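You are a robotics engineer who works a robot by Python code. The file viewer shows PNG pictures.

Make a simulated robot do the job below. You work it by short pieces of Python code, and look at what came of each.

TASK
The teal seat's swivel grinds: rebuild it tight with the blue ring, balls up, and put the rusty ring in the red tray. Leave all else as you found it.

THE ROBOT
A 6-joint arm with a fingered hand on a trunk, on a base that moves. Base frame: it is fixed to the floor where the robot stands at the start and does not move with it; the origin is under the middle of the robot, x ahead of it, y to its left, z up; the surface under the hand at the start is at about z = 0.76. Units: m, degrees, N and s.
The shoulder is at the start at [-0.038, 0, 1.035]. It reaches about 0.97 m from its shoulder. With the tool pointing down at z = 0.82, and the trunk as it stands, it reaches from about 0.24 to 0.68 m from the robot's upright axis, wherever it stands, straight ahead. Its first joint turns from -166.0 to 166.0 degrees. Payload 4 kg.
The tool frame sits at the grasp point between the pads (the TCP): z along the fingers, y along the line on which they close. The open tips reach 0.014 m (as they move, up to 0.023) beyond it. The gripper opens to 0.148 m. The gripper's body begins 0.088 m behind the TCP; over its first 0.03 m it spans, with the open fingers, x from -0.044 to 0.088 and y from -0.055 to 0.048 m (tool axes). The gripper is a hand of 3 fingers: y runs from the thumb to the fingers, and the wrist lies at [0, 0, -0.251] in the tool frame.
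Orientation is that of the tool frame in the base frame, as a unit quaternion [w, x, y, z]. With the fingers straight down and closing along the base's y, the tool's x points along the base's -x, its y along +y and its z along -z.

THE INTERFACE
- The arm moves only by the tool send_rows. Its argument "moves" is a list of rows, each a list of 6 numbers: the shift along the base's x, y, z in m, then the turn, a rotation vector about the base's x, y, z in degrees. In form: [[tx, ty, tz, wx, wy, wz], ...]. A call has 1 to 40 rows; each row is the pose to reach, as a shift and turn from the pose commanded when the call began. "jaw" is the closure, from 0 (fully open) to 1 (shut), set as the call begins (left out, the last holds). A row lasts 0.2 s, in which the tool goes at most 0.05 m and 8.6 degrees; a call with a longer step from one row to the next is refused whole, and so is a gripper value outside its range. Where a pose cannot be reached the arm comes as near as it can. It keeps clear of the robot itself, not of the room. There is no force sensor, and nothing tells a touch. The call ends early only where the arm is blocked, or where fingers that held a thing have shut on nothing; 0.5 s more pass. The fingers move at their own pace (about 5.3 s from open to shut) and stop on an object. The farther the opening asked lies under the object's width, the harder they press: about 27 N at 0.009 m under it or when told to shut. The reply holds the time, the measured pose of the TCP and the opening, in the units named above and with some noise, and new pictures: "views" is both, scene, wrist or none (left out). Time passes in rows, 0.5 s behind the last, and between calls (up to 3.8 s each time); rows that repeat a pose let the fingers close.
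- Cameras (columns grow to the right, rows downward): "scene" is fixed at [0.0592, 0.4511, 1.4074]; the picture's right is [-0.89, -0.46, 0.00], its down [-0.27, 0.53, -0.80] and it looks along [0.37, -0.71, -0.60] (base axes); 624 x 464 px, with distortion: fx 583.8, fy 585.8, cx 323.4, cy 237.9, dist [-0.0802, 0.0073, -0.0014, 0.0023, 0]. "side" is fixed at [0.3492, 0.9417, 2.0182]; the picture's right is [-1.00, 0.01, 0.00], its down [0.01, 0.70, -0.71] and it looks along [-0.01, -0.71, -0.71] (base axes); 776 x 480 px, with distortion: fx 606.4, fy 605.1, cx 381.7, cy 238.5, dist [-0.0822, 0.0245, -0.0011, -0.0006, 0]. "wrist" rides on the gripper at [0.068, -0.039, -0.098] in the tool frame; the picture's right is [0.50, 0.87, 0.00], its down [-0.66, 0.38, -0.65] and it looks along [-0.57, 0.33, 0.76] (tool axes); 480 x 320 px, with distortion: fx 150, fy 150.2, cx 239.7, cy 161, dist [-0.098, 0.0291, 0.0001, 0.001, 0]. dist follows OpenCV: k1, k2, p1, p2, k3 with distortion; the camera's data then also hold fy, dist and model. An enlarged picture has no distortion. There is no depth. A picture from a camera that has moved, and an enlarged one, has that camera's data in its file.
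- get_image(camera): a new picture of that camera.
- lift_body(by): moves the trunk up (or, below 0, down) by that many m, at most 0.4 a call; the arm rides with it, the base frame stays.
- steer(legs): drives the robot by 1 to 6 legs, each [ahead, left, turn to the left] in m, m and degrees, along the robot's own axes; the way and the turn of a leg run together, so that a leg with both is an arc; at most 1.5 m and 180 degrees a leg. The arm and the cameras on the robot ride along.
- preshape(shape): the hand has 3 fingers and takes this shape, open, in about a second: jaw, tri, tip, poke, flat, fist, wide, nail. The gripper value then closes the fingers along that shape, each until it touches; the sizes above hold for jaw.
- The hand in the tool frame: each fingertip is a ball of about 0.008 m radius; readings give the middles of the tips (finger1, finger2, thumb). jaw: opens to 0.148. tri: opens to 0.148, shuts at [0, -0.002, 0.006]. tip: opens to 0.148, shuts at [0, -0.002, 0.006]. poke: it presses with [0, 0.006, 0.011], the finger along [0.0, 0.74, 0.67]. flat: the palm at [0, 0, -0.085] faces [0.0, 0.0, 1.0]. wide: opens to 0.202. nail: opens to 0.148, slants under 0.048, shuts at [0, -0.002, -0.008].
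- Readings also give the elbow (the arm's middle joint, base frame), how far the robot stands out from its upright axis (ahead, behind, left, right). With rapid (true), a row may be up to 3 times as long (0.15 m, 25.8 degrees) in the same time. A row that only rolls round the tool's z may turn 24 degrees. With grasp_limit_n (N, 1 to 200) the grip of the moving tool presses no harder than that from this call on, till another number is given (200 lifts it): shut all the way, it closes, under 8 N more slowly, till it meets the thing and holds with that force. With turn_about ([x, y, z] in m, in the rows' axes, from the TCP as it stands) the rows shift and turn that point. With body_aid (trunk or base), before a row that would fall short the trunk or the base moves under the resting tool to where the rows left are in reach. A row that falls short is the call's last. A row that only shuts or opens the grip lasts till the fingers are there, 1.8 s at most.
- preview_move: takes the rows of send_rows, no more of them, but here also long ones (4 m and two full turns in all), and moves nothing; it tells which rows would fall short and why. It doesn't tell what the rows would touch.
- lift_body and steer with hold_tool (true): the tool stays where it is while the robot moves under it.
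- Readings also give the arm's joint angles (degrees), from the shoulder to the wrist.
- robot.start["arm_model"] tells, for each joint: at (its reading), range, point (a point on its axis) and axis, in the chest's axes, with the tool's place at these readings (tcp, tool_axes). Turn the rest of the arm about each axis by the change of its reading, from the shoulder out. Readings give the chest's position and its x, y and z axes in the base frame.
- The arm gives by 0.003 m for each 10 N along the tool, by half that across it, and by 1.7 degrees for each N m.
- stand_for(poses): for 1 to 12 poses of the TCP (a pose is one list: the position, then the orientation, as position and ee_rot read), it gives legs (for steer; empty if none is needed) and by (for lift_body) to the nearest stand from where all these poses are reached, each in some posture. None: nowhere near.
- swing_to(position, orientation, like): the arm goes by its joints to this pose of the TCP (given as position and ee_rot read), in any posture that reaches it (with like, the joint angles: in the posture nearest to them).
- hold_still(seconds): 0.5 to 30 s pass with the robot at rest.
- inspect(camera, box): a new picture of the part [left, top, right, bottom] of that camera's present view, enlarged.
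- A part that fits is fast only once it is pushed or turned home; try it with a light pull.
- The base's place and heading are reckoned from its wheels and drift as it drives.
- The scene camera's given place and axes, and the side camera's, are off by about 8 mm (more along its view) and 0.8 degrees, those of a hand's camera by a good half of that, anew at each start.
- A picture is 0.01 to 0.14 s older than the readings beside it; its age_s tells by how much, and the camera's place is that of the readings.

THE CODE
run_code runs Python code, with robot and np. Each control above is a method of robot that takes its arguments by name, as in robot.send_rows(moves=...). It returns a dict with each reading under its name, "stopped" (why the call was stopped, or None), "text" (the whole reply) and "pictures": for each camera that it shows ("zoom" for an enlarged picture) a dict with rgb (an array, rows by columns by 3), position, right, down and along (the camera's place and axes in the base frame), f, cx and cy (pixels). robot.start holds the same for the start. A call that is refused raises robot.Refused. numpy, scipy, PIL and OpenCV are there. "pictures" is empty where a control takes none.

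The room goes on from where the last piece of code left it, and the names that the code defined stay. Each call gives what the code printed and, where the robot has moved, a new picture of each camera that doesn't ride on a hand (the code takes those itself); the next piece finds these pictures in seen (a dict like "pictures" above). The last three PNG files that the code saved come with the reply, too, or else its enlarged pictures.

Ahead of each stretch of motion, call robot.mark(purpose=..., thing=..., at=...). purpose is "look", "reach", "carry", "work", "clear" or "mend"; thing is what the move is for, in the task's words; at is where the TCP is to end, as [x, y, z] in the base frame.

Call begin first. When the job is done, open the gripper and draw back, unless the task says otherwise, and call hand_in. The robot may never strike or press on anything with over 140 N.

Request:
begin()

```text
The code runs in /workdir/runs/start0.
clock: 0.0
position: [0.3021, -0.2661, 0.9772]
ee_rot: [0.0, 0.0, 1.0, 0.0]
opening: 0.148
shape: jaw
fingertips: [[0.0718, 0.0412, 0.0052], [-0.0704, 0.0415, 0.0066], [-0.0005, -0.081, 0.006]]
joint angles: [41.7, 5.3, 0.0, 110.5, 8.4, 56.5, -135.9]
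elbow: [0.0841, -0.0453, 1.3883]
trunk travel left (down, up): [-0.185, 0.131]
robot x, y, heading: [-0.001, -0.0042, -0.1]
stands out: [0.385, 0.311, 0.338, 0.357]
chest position: [-0.0681, -0.0, 1.0402]
chest axes: [[0.9829, 0.0, -0.184], [0.0, 1.0, 0.0], [0.184, 0.0, 0.9829]]
at 0 s; pictures: scene, side
```

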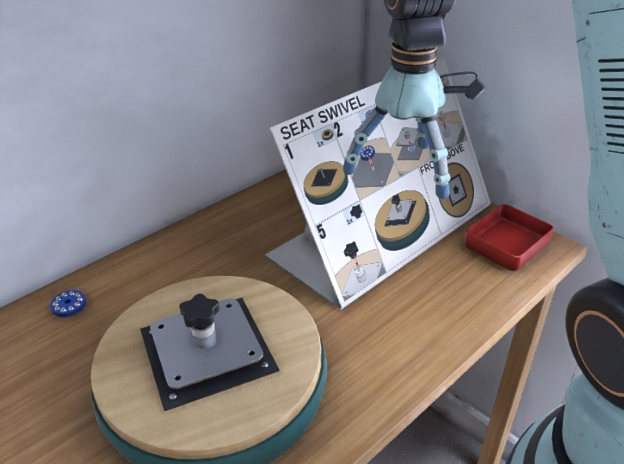

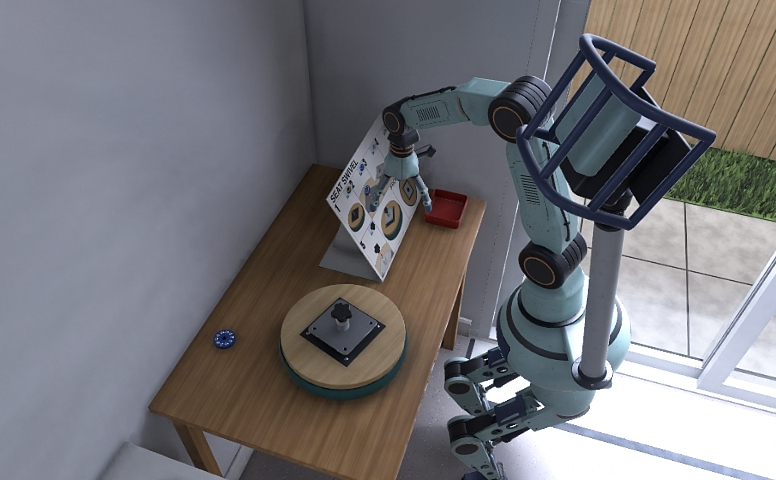

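```python
from PIL import Image
import cv2
print({k:v for k,v in robot.start.items() if k not in('pictures','text')})
def sv(p,name):
    Image.fromarray(p['rgb']).save(name)
r=robot.inspect(camera='scene',box=[260,60,500,310]); sv(r['pictures']['zoom'],'a.png'); print(r['pictures']['zoom']['rgb'].shape, r['text'])
r=robot.inspect(camera='scene',box=[130,270,290,420]); sv(r['pictures']['zoom'],'b.png')
r=robot.get_image(camera='wrist'); sv(r['pictures']['wrist'],'c.png')
print({k:v for k,v in r['pictures']['wrist'].items() if k!='rgb'})
```

```text
{'stopped': None, 'clock': 0.0, 'position': [0.3021, -0.2661, 0.9772], 'ee_rot': [0.0, 0.0, 1.0, 0.0], 'opening': 0.148, 'shape': 'jaw', 'fingertips': [[0.0718, 0.0412, 0.0052], [-0.0704, 0.0415, 0.0066], [-0.0005, -0.081, 0.006]], 'joint angles': [41.7, 5.3, 0.0, 110.5, 8.4, 56.5, -135.9], 'elbow': [0.0841, -0.0453, 1.3883], 'trunk travel left (down, up)': [-0.185, 0.131], 'robot x, y, heading': [-0.001, -0.0042, -0.1], 'stands out': [0.385, 0.311, 0.338, 0.357], 'chest position': [-0.0681, -0.0, 1.0402], 'chest axes': [[0.9829, 0.0, -0.184], [0.0, 1.0, 0.0], [0.184, 0.0, 0.9829]], 'arm_model': {'at': [41.69, 5.33, 0.0, 110.5, 8.43, 56.5, -135.88], 'range': [[-164.0, 164.0], [-84.0, 118.0], [0.0, 0.0], [2.0, 147.0], [-164.0, 164.0], [-115.0, 115.0], [-172.0, 172.0]], 'point': [[0.03, 0.0, -0.1675], [0.03, 0.0, 0.0], [0.0378, -0.0069, 0.1118], [0.0843, -0.0483, 0.3692], [0.171, -0.1255, 0.3553], [0.3289, -0.2662, 0.2529], [0.3418, -0.2662, 0.1841]], 'axis': [[0.0, 0.0, -1.0], [0.6651, 0.7468, 0.0], [0.0, 0.0, 0.0], [0.6651, 0.7468, 0.0], [0.6721, -0.5986, -0.4358], [0.7056, 0.6962, 0.1319], [0.1838, 0.0, -0.983]], 'slides': [False, False, False, False, False, False, False], 'tcp': [0.375, -0.2662, 0.0065], 'tool_axes': [[-0.983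, -0.0001, -0.1838], [-0.0001, 1.0, 0.0], [0.1838, 0.0, -0.983]]}}
(458, 624, 3) 1.82 times; it has an f, cx and cy of its own
{'position': array([ 0.2352, -0.304 ,  1.0767]), 'right': array([-5.003e-01,  8.659e-01,  4.000e-04]), 'down': array([0.6562, 0.3788, 0.6527]), 'along': array([ 0.565 ,  0.3267, -0.7576]), 'f': 150.0, 'cx': 239.7, 'cy': 161.0, 'fy': 150.2, 'dist': array([-0.098 ,  0.0291,  0.0001,  0.001 ,  0.    ]), 'model': 'radial', 'age_s': 0.015}
at 0 s; pictures: a.png, b.png, c.png
```

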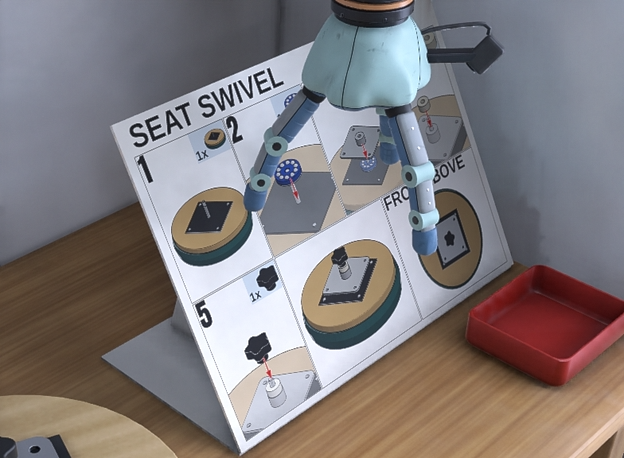

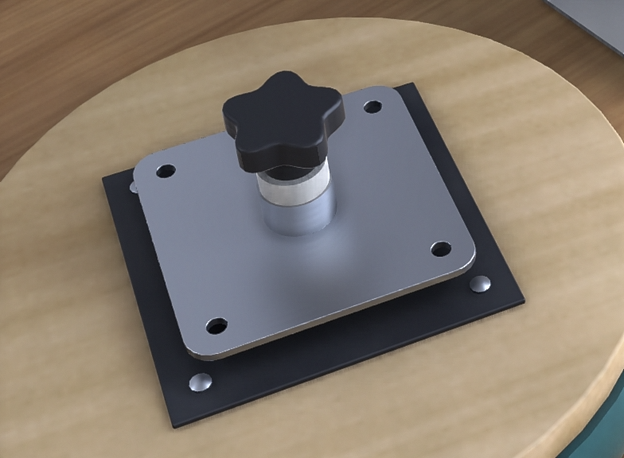

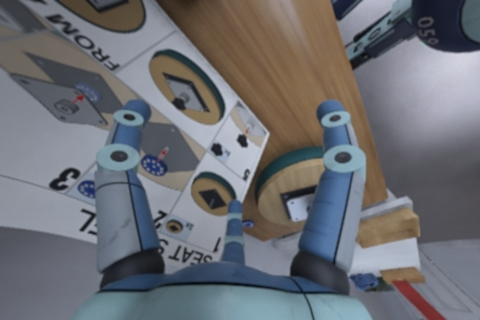

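```python
def zoom(cam,box,name=None):
    p=robot.inspect(camera=cam,box=box)['pictures']['zoom']
    if name: sv(p,name)
    return p
def mont(ps,name,cols=2):
    ims=[p['rgb'] if isinstance(p,dict) else p for p in ps]
    h=max(i.shape[0] for i in ims); w=max(i.shape[1] for i in ims)
    rows=(len(ims)+cols-1)//cols
    o=np.zeros((h*rows,w*cols,3),np.uint8)
    for k,i in enumerate(ims):
        o[(k//cols)*h:(k//cols)*h+i.shape[0],(k%cols)*w:(k%cols)*w+i.shape[1]]=i
    Image.fromarray(o).save(name)
mont([zoom('scene',[280,110,400,210]),zoom('scene',[370,90,480,180]),zoom('scene',[310,195,430,305]),zoom('scene',[370,150,490,260])],'a.png')
mont([zoom('side',[325,110,425,200]),zoom('side',[335,170,435,280]),zoom('wrist',[0,0,150,130]),zoom('wrist',[60,90,270,260])],'b.png')
mont([zoom('scene',[35,278,105,330]),zoom('side',[195,320,255,360]),zoom('side',[290,290,395,370]),zoom('scene',[165,285,245,355])],'c.png')
```

```text
at 0 s; pictures: a.png, b.png, c.png
```

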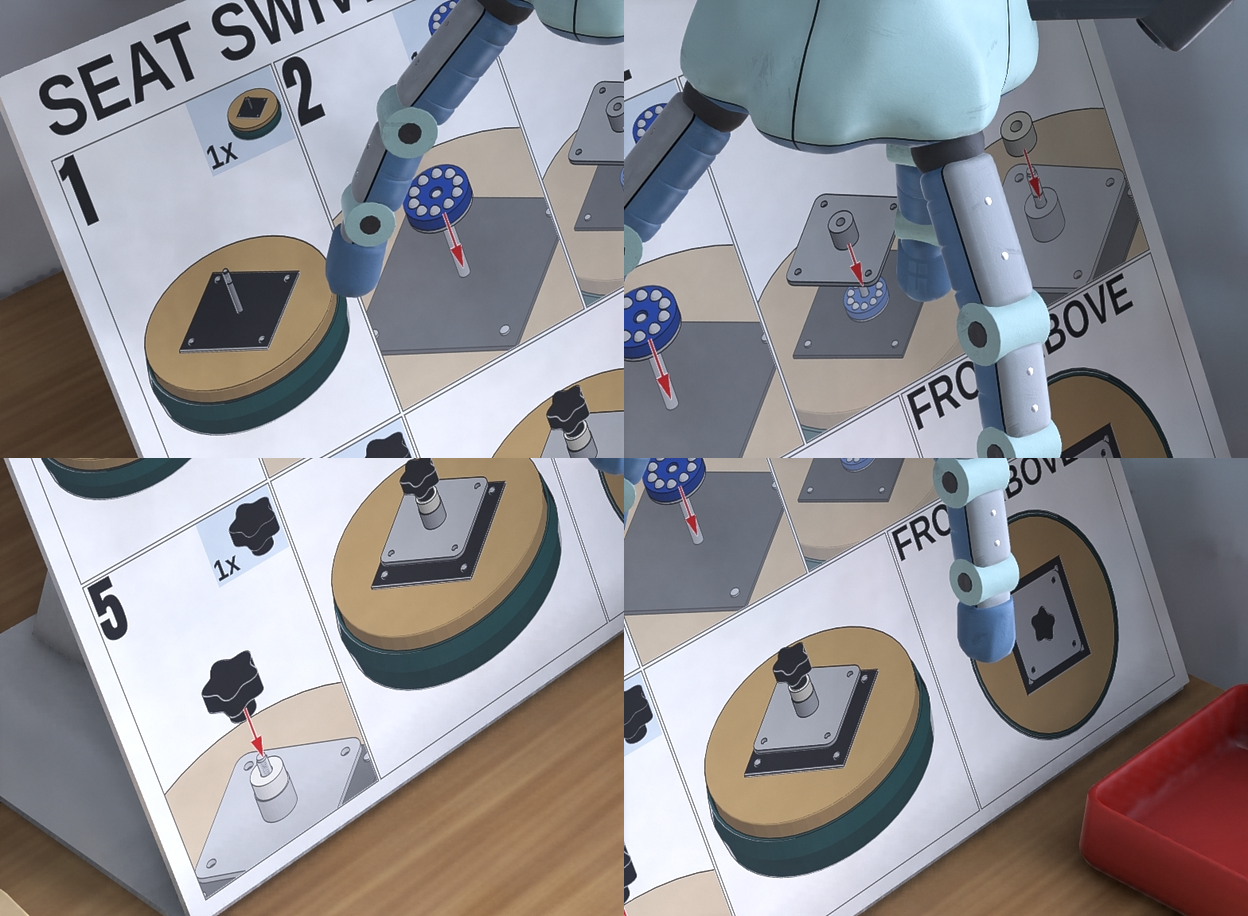

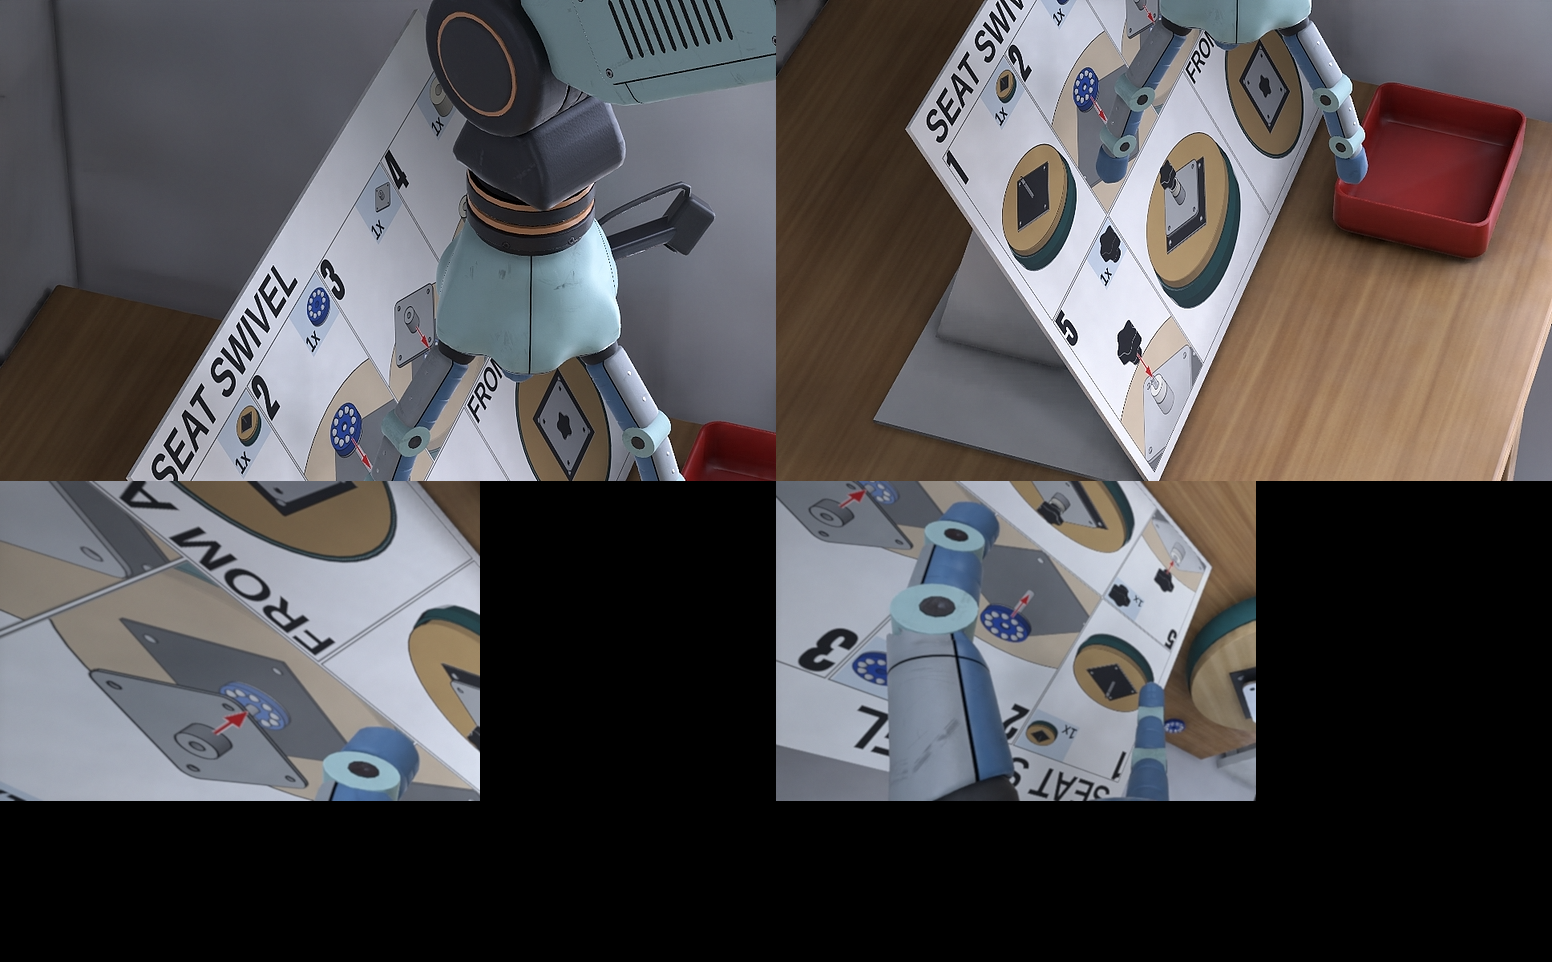

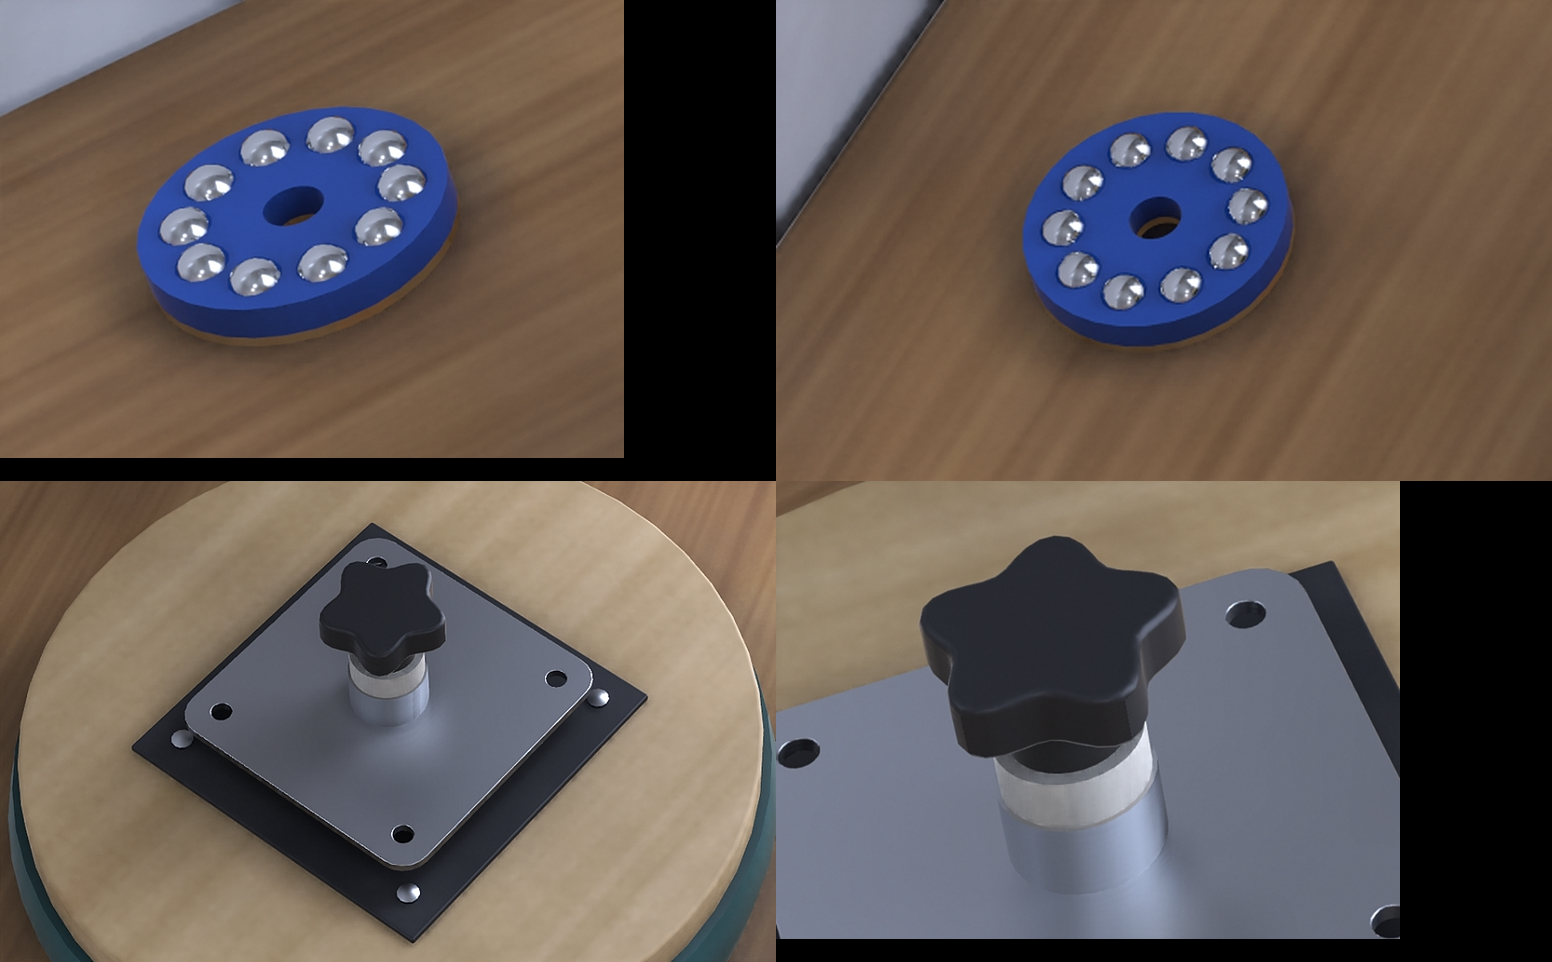

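```python
Z={}
Z['s_plate']=zoom('scene',[130,270,290,420]); Z['d_plate']=zoom('side',[290,290,395,370])
Z['s_ring']=zoom('scene',[35,278,105,330]); Z['d_ring']=zoom('side',[195,320,255,360])
Z['s_knob']=zoom('scene',[165,285,245,355]); Z['d_knob']=zoom('side',[320,295,365,338])
for k,p in Z.items(): print(k,{a:b for a,b in p.items() if a!='rgb'},p['rgb'].shape)
def ray(p,uv):
    u,v=uv
    if 'dist' in p and p.get('dist') is not None and np.any(p['dist']):
        K=np.array([[p['f'],0,p['cx']],[0,p.get('fy',p['f']),p['cy']],[0,0,1]])
        x,y=cv2.undistortPointsIter(np.array([[[u,v]]],float),K,np.array(p['dist'],float),None,None,(3,100,1e-9))[0,0]
    else:
        x=(u-p['cx'])/p['f']; y=(v-p['cy'])/p.get('fy',p['f'])
    d=x*np.array(p['right'])+y*np.array(p['down'])+np.array(p['along'])
    return np.array(p['position']),d/np.linalg.norm(d)
def tri(*obs):
    A=np.zeros((3,3));b=np.zeros(3);R=[ray(p,uv) for p,uv in obs]
    for o,d in R:
        M=np.eye(3)-np.outer(d,d);A+=M;b+=M@o
    X=np.linalg.solve(A,b)
    return X,[np.linalg.norm(np.cross(X-o,d)) for o,d in R]
def onz(p,uv,z):
    o,d=ray(p,uv);return o+d*(z-o[2])/d[2]
np.set_printoptions(precision=4,suppress=True,linewidth=160)
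pts={'blackA':((102,177),(132,266)),'blackB':((413,83),(372,42)),'blackC':((525,300),(647,215)),'blackD':((174,426),(413,459)),
'holeA':((165.5,171),(221.5,230.5)),'holeC':((440.5,248.5),(556,197.5)),'holeD':((216.5,326),(403,353)),'holeB':((372.5,106.5),(376.5,83.5))}
for k,(a,b) in pts.items(): print(k,*tri((Z['s_plate'],a),(Z['d_plate'],b)))
print('ring',*tri((Z['s_ring'],(293,206)),(Z['d_ring'],(379,217))))
sv(Z['d_knob'],'a.png');sv(Z['s_knob'],'b.png')
```

```text
s_plate {'position': array([0.0592, 0.4511, 1.4074]), 'right': array([-0.8895, -0.457 ,  0.    ]), 'down': array([-0.2745,  0.5342, -0.7996]), 'along': array([ 0.3654, -0.7112, -0.6005]), 'f': 1746.7, 'cx': 657.3, 'cy': -95.9, 'age_s': 0.033} (458, 624, 3)
d_plate {'position': array([0.3492, 0.9417, 2.0182]), 'right': array([-0.9999,  0.0117,  0.    ]), 'down': array([ 0.0083,  0.705 , -0.7091]), 'along': array([-0.0083, -0.7091, -0.7051]), 'f': 3600.9, 'cx': 622.0, 'cy': -306.8, 'age_s': 0.023} (481, 776, 3)
s_ring {'position': array([0.0592, 0.4511, 1.4074]), 'right': array([-0.8895, -0.457 ,  0.    ]), 'down': array([-0.2745,  0.5342, -0.7996]), 'along': array([ 0.3654, -0.7112, -0.6005]), 'f': 4890.0, 'cx': 2480.7, 'cy': -336.3, 'age_s': 0.033} (458, 624, 3)
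d_ring {'position': array([0.3492, 0.9417, 2.0182]), 'right': array([-0.9999,  0.0117,  0.    ]), 'down': array([ 0.0083,  0.705 , -0.7091]), 'along': array([-0.0083, -0.7091, -0.7051]), 'f': 7103.8, 'cx': 2238.8, 'cy': -962.1, 'age_s': 0.023} (481, 776, 3)
s_knob {'position': array([0.0592, 0.4511, 1.4074]), 'right': array([-0.8895, -0.457 ,  0.    ]), 'down': array([-0.2745,  0.5342, -0.7996]), 'along': array([ 0.3654, -0.7112, -0.6005]), 'f': 3771.9, 'cx': 1083.8, 'cy': -304.6, 'age_s': 0.033} (458, 624, 3)
d_knob {'position': array([0.3492, 0.9417, 2.0182]), 'right': array([-0.9999,  0.0117,  0.    ]), 'down': array([ 0.0083,  0.705 , -0.7091]), 'along': array([-0.0083, -0.7091, -0.7051]), 'f': 6723.2, 'cx': 823.6, 'cy': -629.0, 'age_s': 0.023} (481, 776, 3)
blackA [0.5365 0.0723 0.8339] [np.float64(0.002190326643322526), np.float64(0.002190326643322573)]
blackB [ 0.4437 -0.0403  0.8378] [np.float64(0.002456667383015041), np.float64(0.00245666738301501)]
blackC [0.3288 0.0493 0.836 ] [np.float64(0.0034690056777093177), np.float64(0.003469005677709444)]
blackD [0.4213 0.1621 0.8311] [np.float64(0.002655373426633753), np.float64(0.0026553734266338168)]
holeA [0.4993 0.0685 0.8518] [np.float64(0.002102770617219617), np.float64(0.0021027706172196113)]
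holeC [0.3656 0.0544 0.8544] [np.float64(0.003125974178657415), np.float64(0.003125974178657482)]
holeD [0.4252 0.1265 0.8504] [np.float64(0.002650379489800588), np.float64(0.0026503794898006653)]
holeB [ 0.4397 -0.0038  0.855 ] [np.float64(0.0024498021570303076), np.float64(0.002449802157030219)]
ring [0.7358 0.0385 0.7707] [np.float64(0.0006989902412805497), np.float64(0.0006989902412805047)]
at 0 s; pictures: a.png, b.png
```

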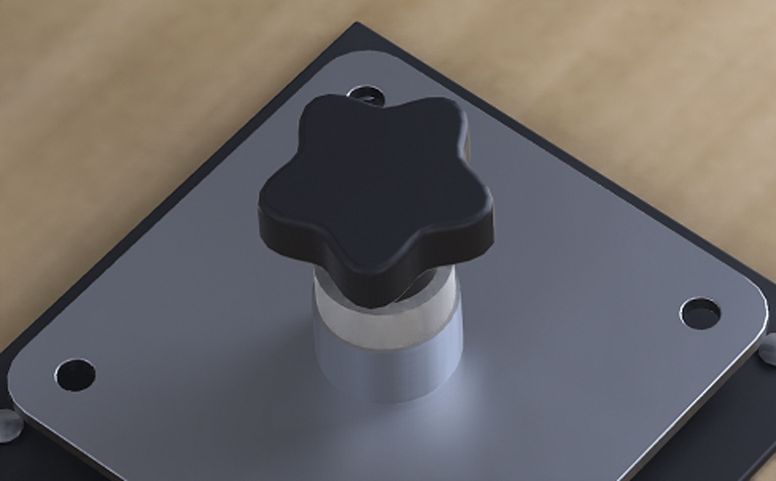

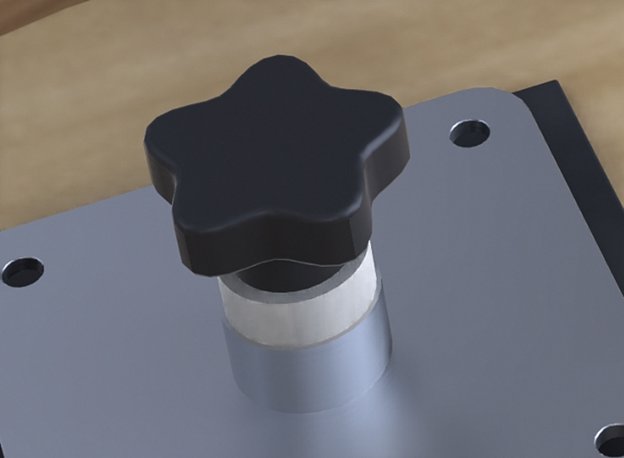

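```python
Z['s_h0']=zoom('scene',[335,95,465,205],'a.png'); Z['d_h0']=zoom('side',[360,160,445,220],'b.png')
Z['w_h0']=robot.get_image(camera='wrist')['pictures']['wrist']
Z['s_tray']=zoom('scene',[455,190,595,290]); Z['d_tray']=zoom('side',[415,180,495,235])
mont([Z['s_tray'],Z['d_tray']],'c.png',1)
Z['s0']=robot.get_image(camera='scene')['pictures']['scene'];Z['d0']=robot.get_image(camera='side')['pictures']['side']
r=robot.get_image(camera='side');print({k:v for k,v in r.items() if k!='pictures'})
q=[0,0,1,0]
print(robot.stand_for(poses=[[0.736,0.04,0.775]+q,[0.432,0.06,0.92]+q,[0.432,0.06,0.99]+q,[0.432,0.06,0.84]+q,[0.18,-0.43,0.79]+q]))
print(robot.stand_for(poses=[[0.736,0.04,0.775]+q]))
```

```text
{'stopped': None, 'text': 'taken', 'taken': ''}
{'stopped': None, 'text': 'legs: [[0.15, 0.0, 0.0]]\nby: -0.1', 'legs': [[0.15, 0.0, 0.0]], 'by': -0.1, 'pictures': {}}
{'stopped': None, 'text': 'legs: [[0.15, 0.0, 0.0]]\nby: -0.1', 'legs': [[0.15, 0.0, 0.0]], 'by': -0.1, 'pictures': {}}
at 0 s; pictures: scene, side, a.png, b.png, c.png
```

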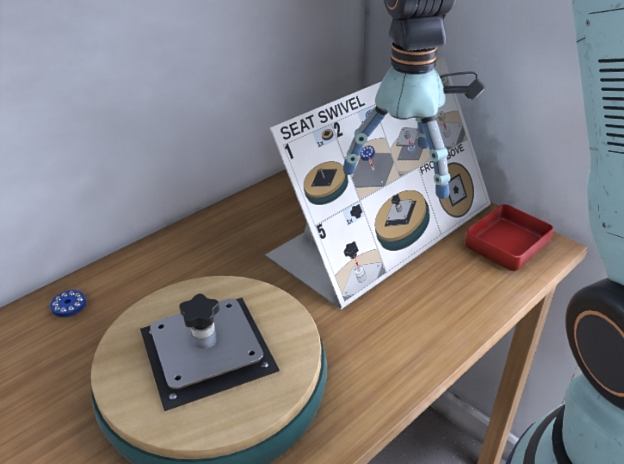

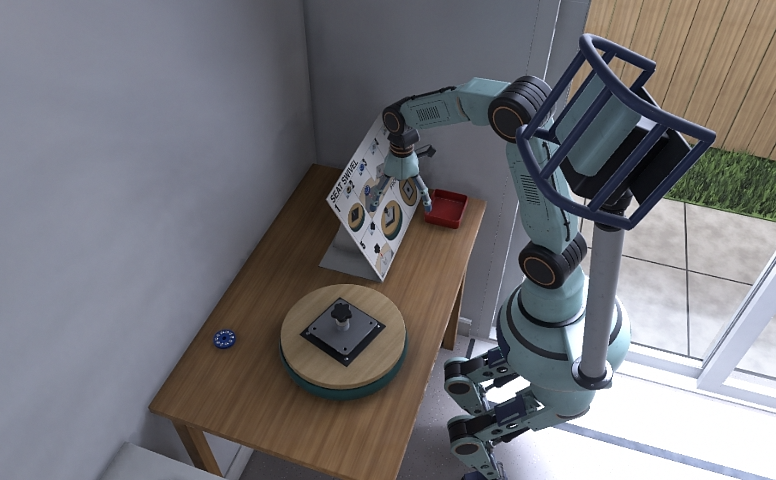

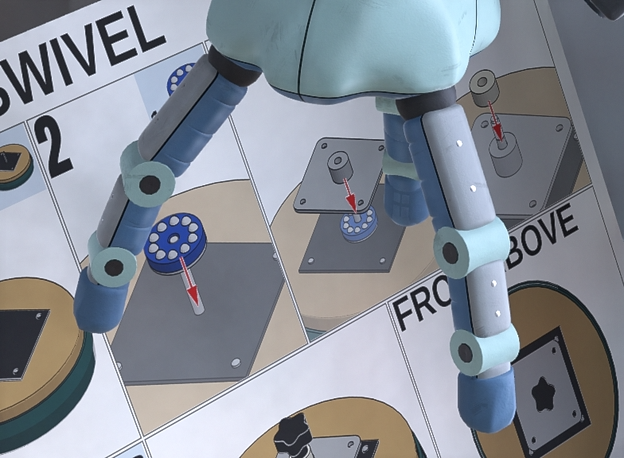

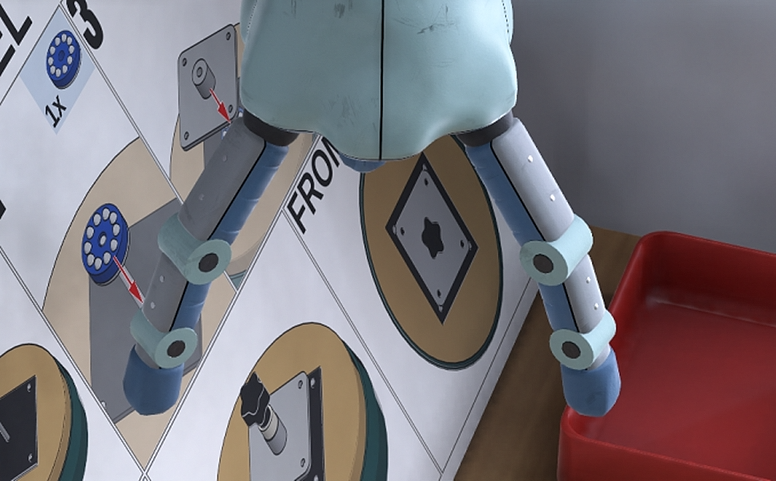

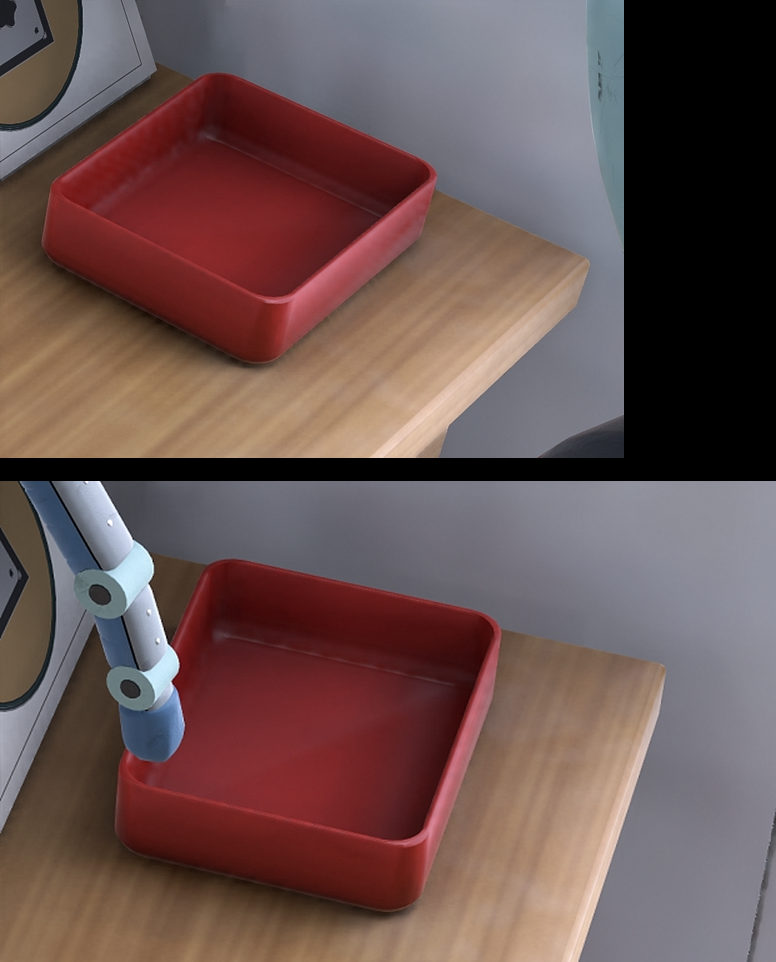

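```python
from scipy.spatial.transform import Rotation as Ro
from scipy.optimize import least_squares
from scipy import ndimage as ndi
def blob(p,uv,rad=18,dark=True):
    g=p['rgb'].astype(float).mean(2); u,v=int(round(uv[0])),int(round(uv[1]))
    S=4
    x0,y0=max(0,u-rad),max(0,v-rad)
    w=g[y0:v+rad+1,x0:u+rad+1]
    w=cv2.resize(w,None,fx=S,fy=S,interpolation=cv2.INTER_CUBIC)
    if not dark: w=-w
    cu,cv_=(u-x0)*S+S//2,(v-y0)*S+S//2
    lo=np.median(w[cv_-S:cv_+S+1,cu-S:cu+S+1]); hi=np.percentile(w,65)
    m=w<(lo+hi)/2
    m=ndi.binary_opening(m,iterations=3)
    L,n=ndi.label(m); k=L[cv_,cu]
    m=ndi.binary_fill_holes(L==k); ys,xs=np.nonzero(m)
    return np.array([(xs.mean()+.5)/S-.5+x0,(ys.mean()+.5)/S-.5+y0]),np.sqrt(m.sum()/np.pi)/S
hp={'f2m':((149,184),(208,263)),'f2d':((113,267),(176,349)),'f1m':((450,252),(543,264)),'f1d':((465,352),(570,349))}
for k,(a,b) in hp.items():
    A,ra=blob(Z['s_h0'],a);B,rb=blob(Z['d_h0'],b)
    X,e=tri((Z['s_h0'],A),(Z['d_h0'],B)); print(k,A,ra,B,rb,X,X-np.array(robot.start['position']),e[0])
for k,(a,b) in {'tip2':((97,312),(150,394)),'tip1':((487,408),(593,395))}.items():
    X,e=tri((Z['s_h0'],a),(Z['d_h0'],b)); print(k,X-np.array(robot.start['position']),e[0])
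for k,(a,b) in {'tcorner':((590,262),(665,184)),'tr1':((215,75),(225,82)),'tr2':((434,172),(495,138)),'tr3':((277,300),(415,361)),'tr4':((55,190),(124,298))}.items():
    print(k,*tri((Z['s_tray'],a),(Z['d_tray'],b)))
for k,(a,b) in {'cardTL':((271,127),(326,198)),'cardBL':((342,308),(382,281)),'cardBR':((491,204),(421,203)),'foot':((266,255),(319,266))}.items():
    print(k,*tri((Z['s0'],a),(Z['d0'],b)))
for uv in [(149,407),(314,164),(487,199),(400,470),(280,335),(406,335),(343,285),(343,389)]: print(uv,onz(Z['d0'],uv,0.76),onz(Z['d0'],uv,0.833))
p0=np.array(robot.start['position'])
for tilt in (0,5,10,15):
    print(tilt,robot.preview_move(moves=[list(np.array([0.43,0.06,1.0])-p0)+[0,0,0],list(np.array([0.736,0.04,0.85])-p0)+[0,-tilt,0],list(np.array([0.736,0.04,0.785])-p0)+[0,-tilt,0]])['text'])
```

```text
f2m [149.4056 184.4015] 10.1004117996201 [208.0368 262.1766] 9.570458178655073 [ 0.3396 -0.2055  1.0393] [0.0375 0.0606 0.0621] 0.0008455584612660213
f2d [113.4957 267.3171] 8.930650640178802 [175.7109 348.3898] 8.536572471911755 [ 0.3498 -0.2014  1.0076] [0.0477 0.0647 0.0304] 0.0011715584343296725
f1m [449.9546 252.8027] 9.18325788981329 [542.7021 263.2207] 9.767977701837328 [ 0.2358 -0.1995  1.043 ] [-0.0663  0.0666  0.0658] 0.0009957435177850543
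f1d [464.9649 352.6324] 8.318209633641214 [570.605  349.5036] 8.838845099346075 [ 0.2257 -0.1941  1.0126] [-0.0764  0.072   0.0354] 0.0014059752643323332
tip2 [0.0557 0.0603 0.0081] 0.0019117477972752954
tip1 [-0.0849  0.0708  0.016 ] 0.002259247110360897
tcorner [ 0.0146 -0.4302  0.8122] [np.float64(0.0019714865003283523), np.float64(0.001971486500328363)]
tr1 [ 0.1672 -0.4572  0.836 ] [np.float64(0.0009229239585125019), np.float64(0.000922923958512425)]
tr2 [ 0.0767 -0.4263  0.8368] [np.float64(0.0015154462991472967), np.float64(0.001515446299147343)]
tr3 [ 0.114  -0.32    0.8344] [np.float64(0.0030913964579434862), np.float64(0.00309139645794339)]
tr4 [ 0.2064 -0.3631  0.8242] [np.float64(0.0032396795740473865), np.float64(0.0032396795740473527)]
cardTL [ 0.4736 -0.1915  1.034 ] [np.float64(0.0002711898145676625), np.float64(0.00027118981456781096)]
cardBL [ 0.3354 -0.1477  0.7743] [np.float64(0.002053595370249582), np.float64(0.002053595370249456)]
cardBR [ 0.201  -0.4298  0.8281] [np.float64(0.0229226016521025), np.float64(0.022922601652102335)]
foot [ 0.5103 -0.2061  0.7739] [np.float64(0.0024238498372459926), np.float64(0.0024238498372460247)]
(149, 407) [0.8832 0.2288 0.76  ] [0.8522 0.2701 0.833 ]
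(314, 164) [ 0.558  -0.6825  0.76  ] [ 0.5459 -0.5883  0.833 ]
(487, 199) [-0.0003 -0.497   0.76  ] [ 0.0199 -0.4135  0.833 ]
(400, 470) [0.3033 0.3827 0.76  ] [0.306  0.4151 0.833 ]
(280, 335) [0.5973 0.0226 0.76  ] [0.5829 0.0759 0.833 ]
(406, 335) [0.2767 0.0257 0.76  ] [0.2809 0.0789 0.833 ]
(343, 285) [ 0.4423 -0.1442  0.76  ] [ 0.4369 -0.0812  0.833 ]
(343, 389) [0.4318 0.1812 0.76  ] [0.427  0.2254 0.833 ]
0 would fall short: row 2, 3 (row 2: the arm is stretched; short by 0.064 m and 0.0 degrees; no clear posture reaches the last pose from here; it does with the base 0.2 m ahead and 0.0 to the left; it does with the tool turned by [0.0, -30.0, 0.0] degrees about the base axes; with body_aid the robot looks for a place from which the rows are in reach)
fingertips at the last pose, as now bent (base frame): [[0.665, 0.081, 0.779], [0.807, 0.081, 0.779], [0.736, -0.042, 0.779]]
5 would fall short: row 2, 3 (row 2: the arm is stretched; short by 0.04 m and 1.0 degrees; no clear posture reaches the last pose from here; it does with the base 0.1 m ahead and 0.0 to the left; it does with the tool turned by [21.0, -21.0, 2.0] degrees about the base axes; with body_aid the robot looks for a place from which the rows are in reach)
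fingertips at the last pose, as now bent (base frame): [[0.666, 0.081, 0.773], [0.807, 0.081, 0.786], [0.737, -0.042, 0.779]]
10 would fall short: row 2, 3 (row 2: the arm is stretched; short by 0.012 m and 0.0 degrees; the last pose is in reach with the trunk moved by 0.1 m; with body_aid the robot looks for a place from which the rows are in reach)
fingertips at the last pose, as now bent (base frame): [[0.667, 0.081, 0.767], [0.807, 0.081, 0.792], [0.737, -0.042, 0.78]]
15 every row is in reach
fingertips at the last pose, as now bent (base frame): [[0.669, 0.081, 0.761], [0.806, 0.081, 0.798], [0.738, -0.042, 0.78]]
at 0 s; pictures: scene, side
```

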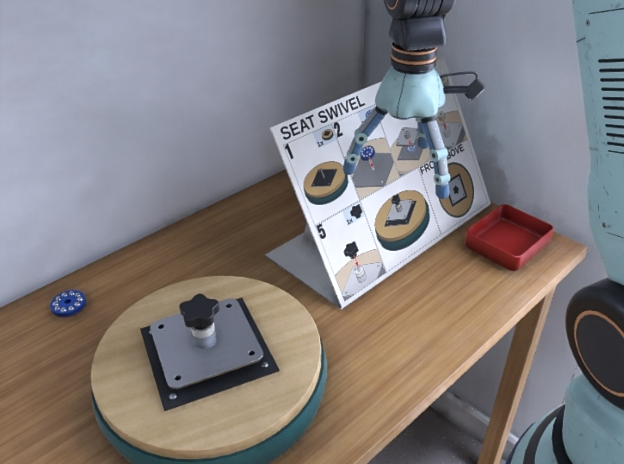

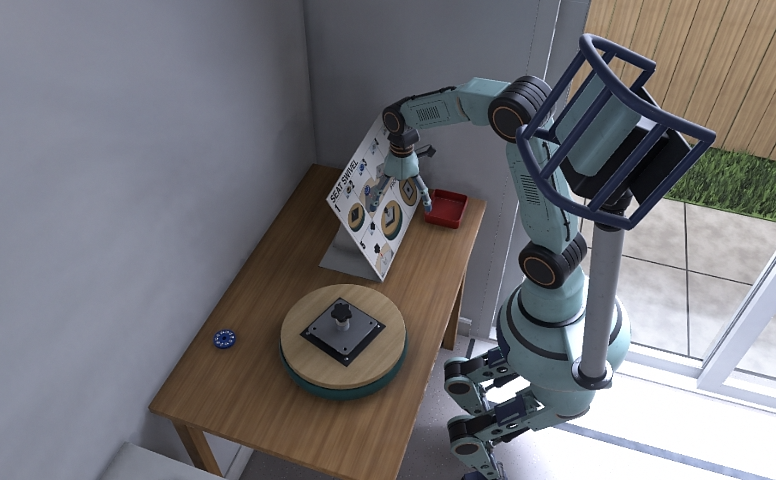

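```python
Z['w0_seat']=zoom('wrist',[235,175,325,235]); Z['w0_card']=zoom('wrist',[205,95,295,155])
Z['w0_fl']=zoom('wrist',[80,100,170,175]); Z['w0_fr']=zoom('wrist',[300,100,390,175])
def up(p,s=1.6): return cv2.resize(p['rgb'],None,fx=s,fy=s,interpolation=cv2.INTER_CUBIC)
mont([Z['w0_seat'],Z['w0_card'],Z['w0_fl'],Z['w0_fr']],'a.png')
Z['s_cb']=zoom('scene',[255,235,365,320]);Z['d_cb']=zoom('side',[310,235,400,290])
Z['s_ct']=zoom('scene',[260,110,350,175]);Z['d_ct']=zoom('side',[300,155,390,215])
mont([Z['s_cb'],Z['d_cb'],Z['s_ct'],Z['d_ct']],'b.png')
Z['d_body']=zoom('side',[380,230,660,480]);Z['d_tc']=zoom('side',[125,380,205,430])
mont([Z['d_body'],Z['d_tc']],'c.png')
```

```text
at 0 s; pictures: a.png, b.png, c.png
```

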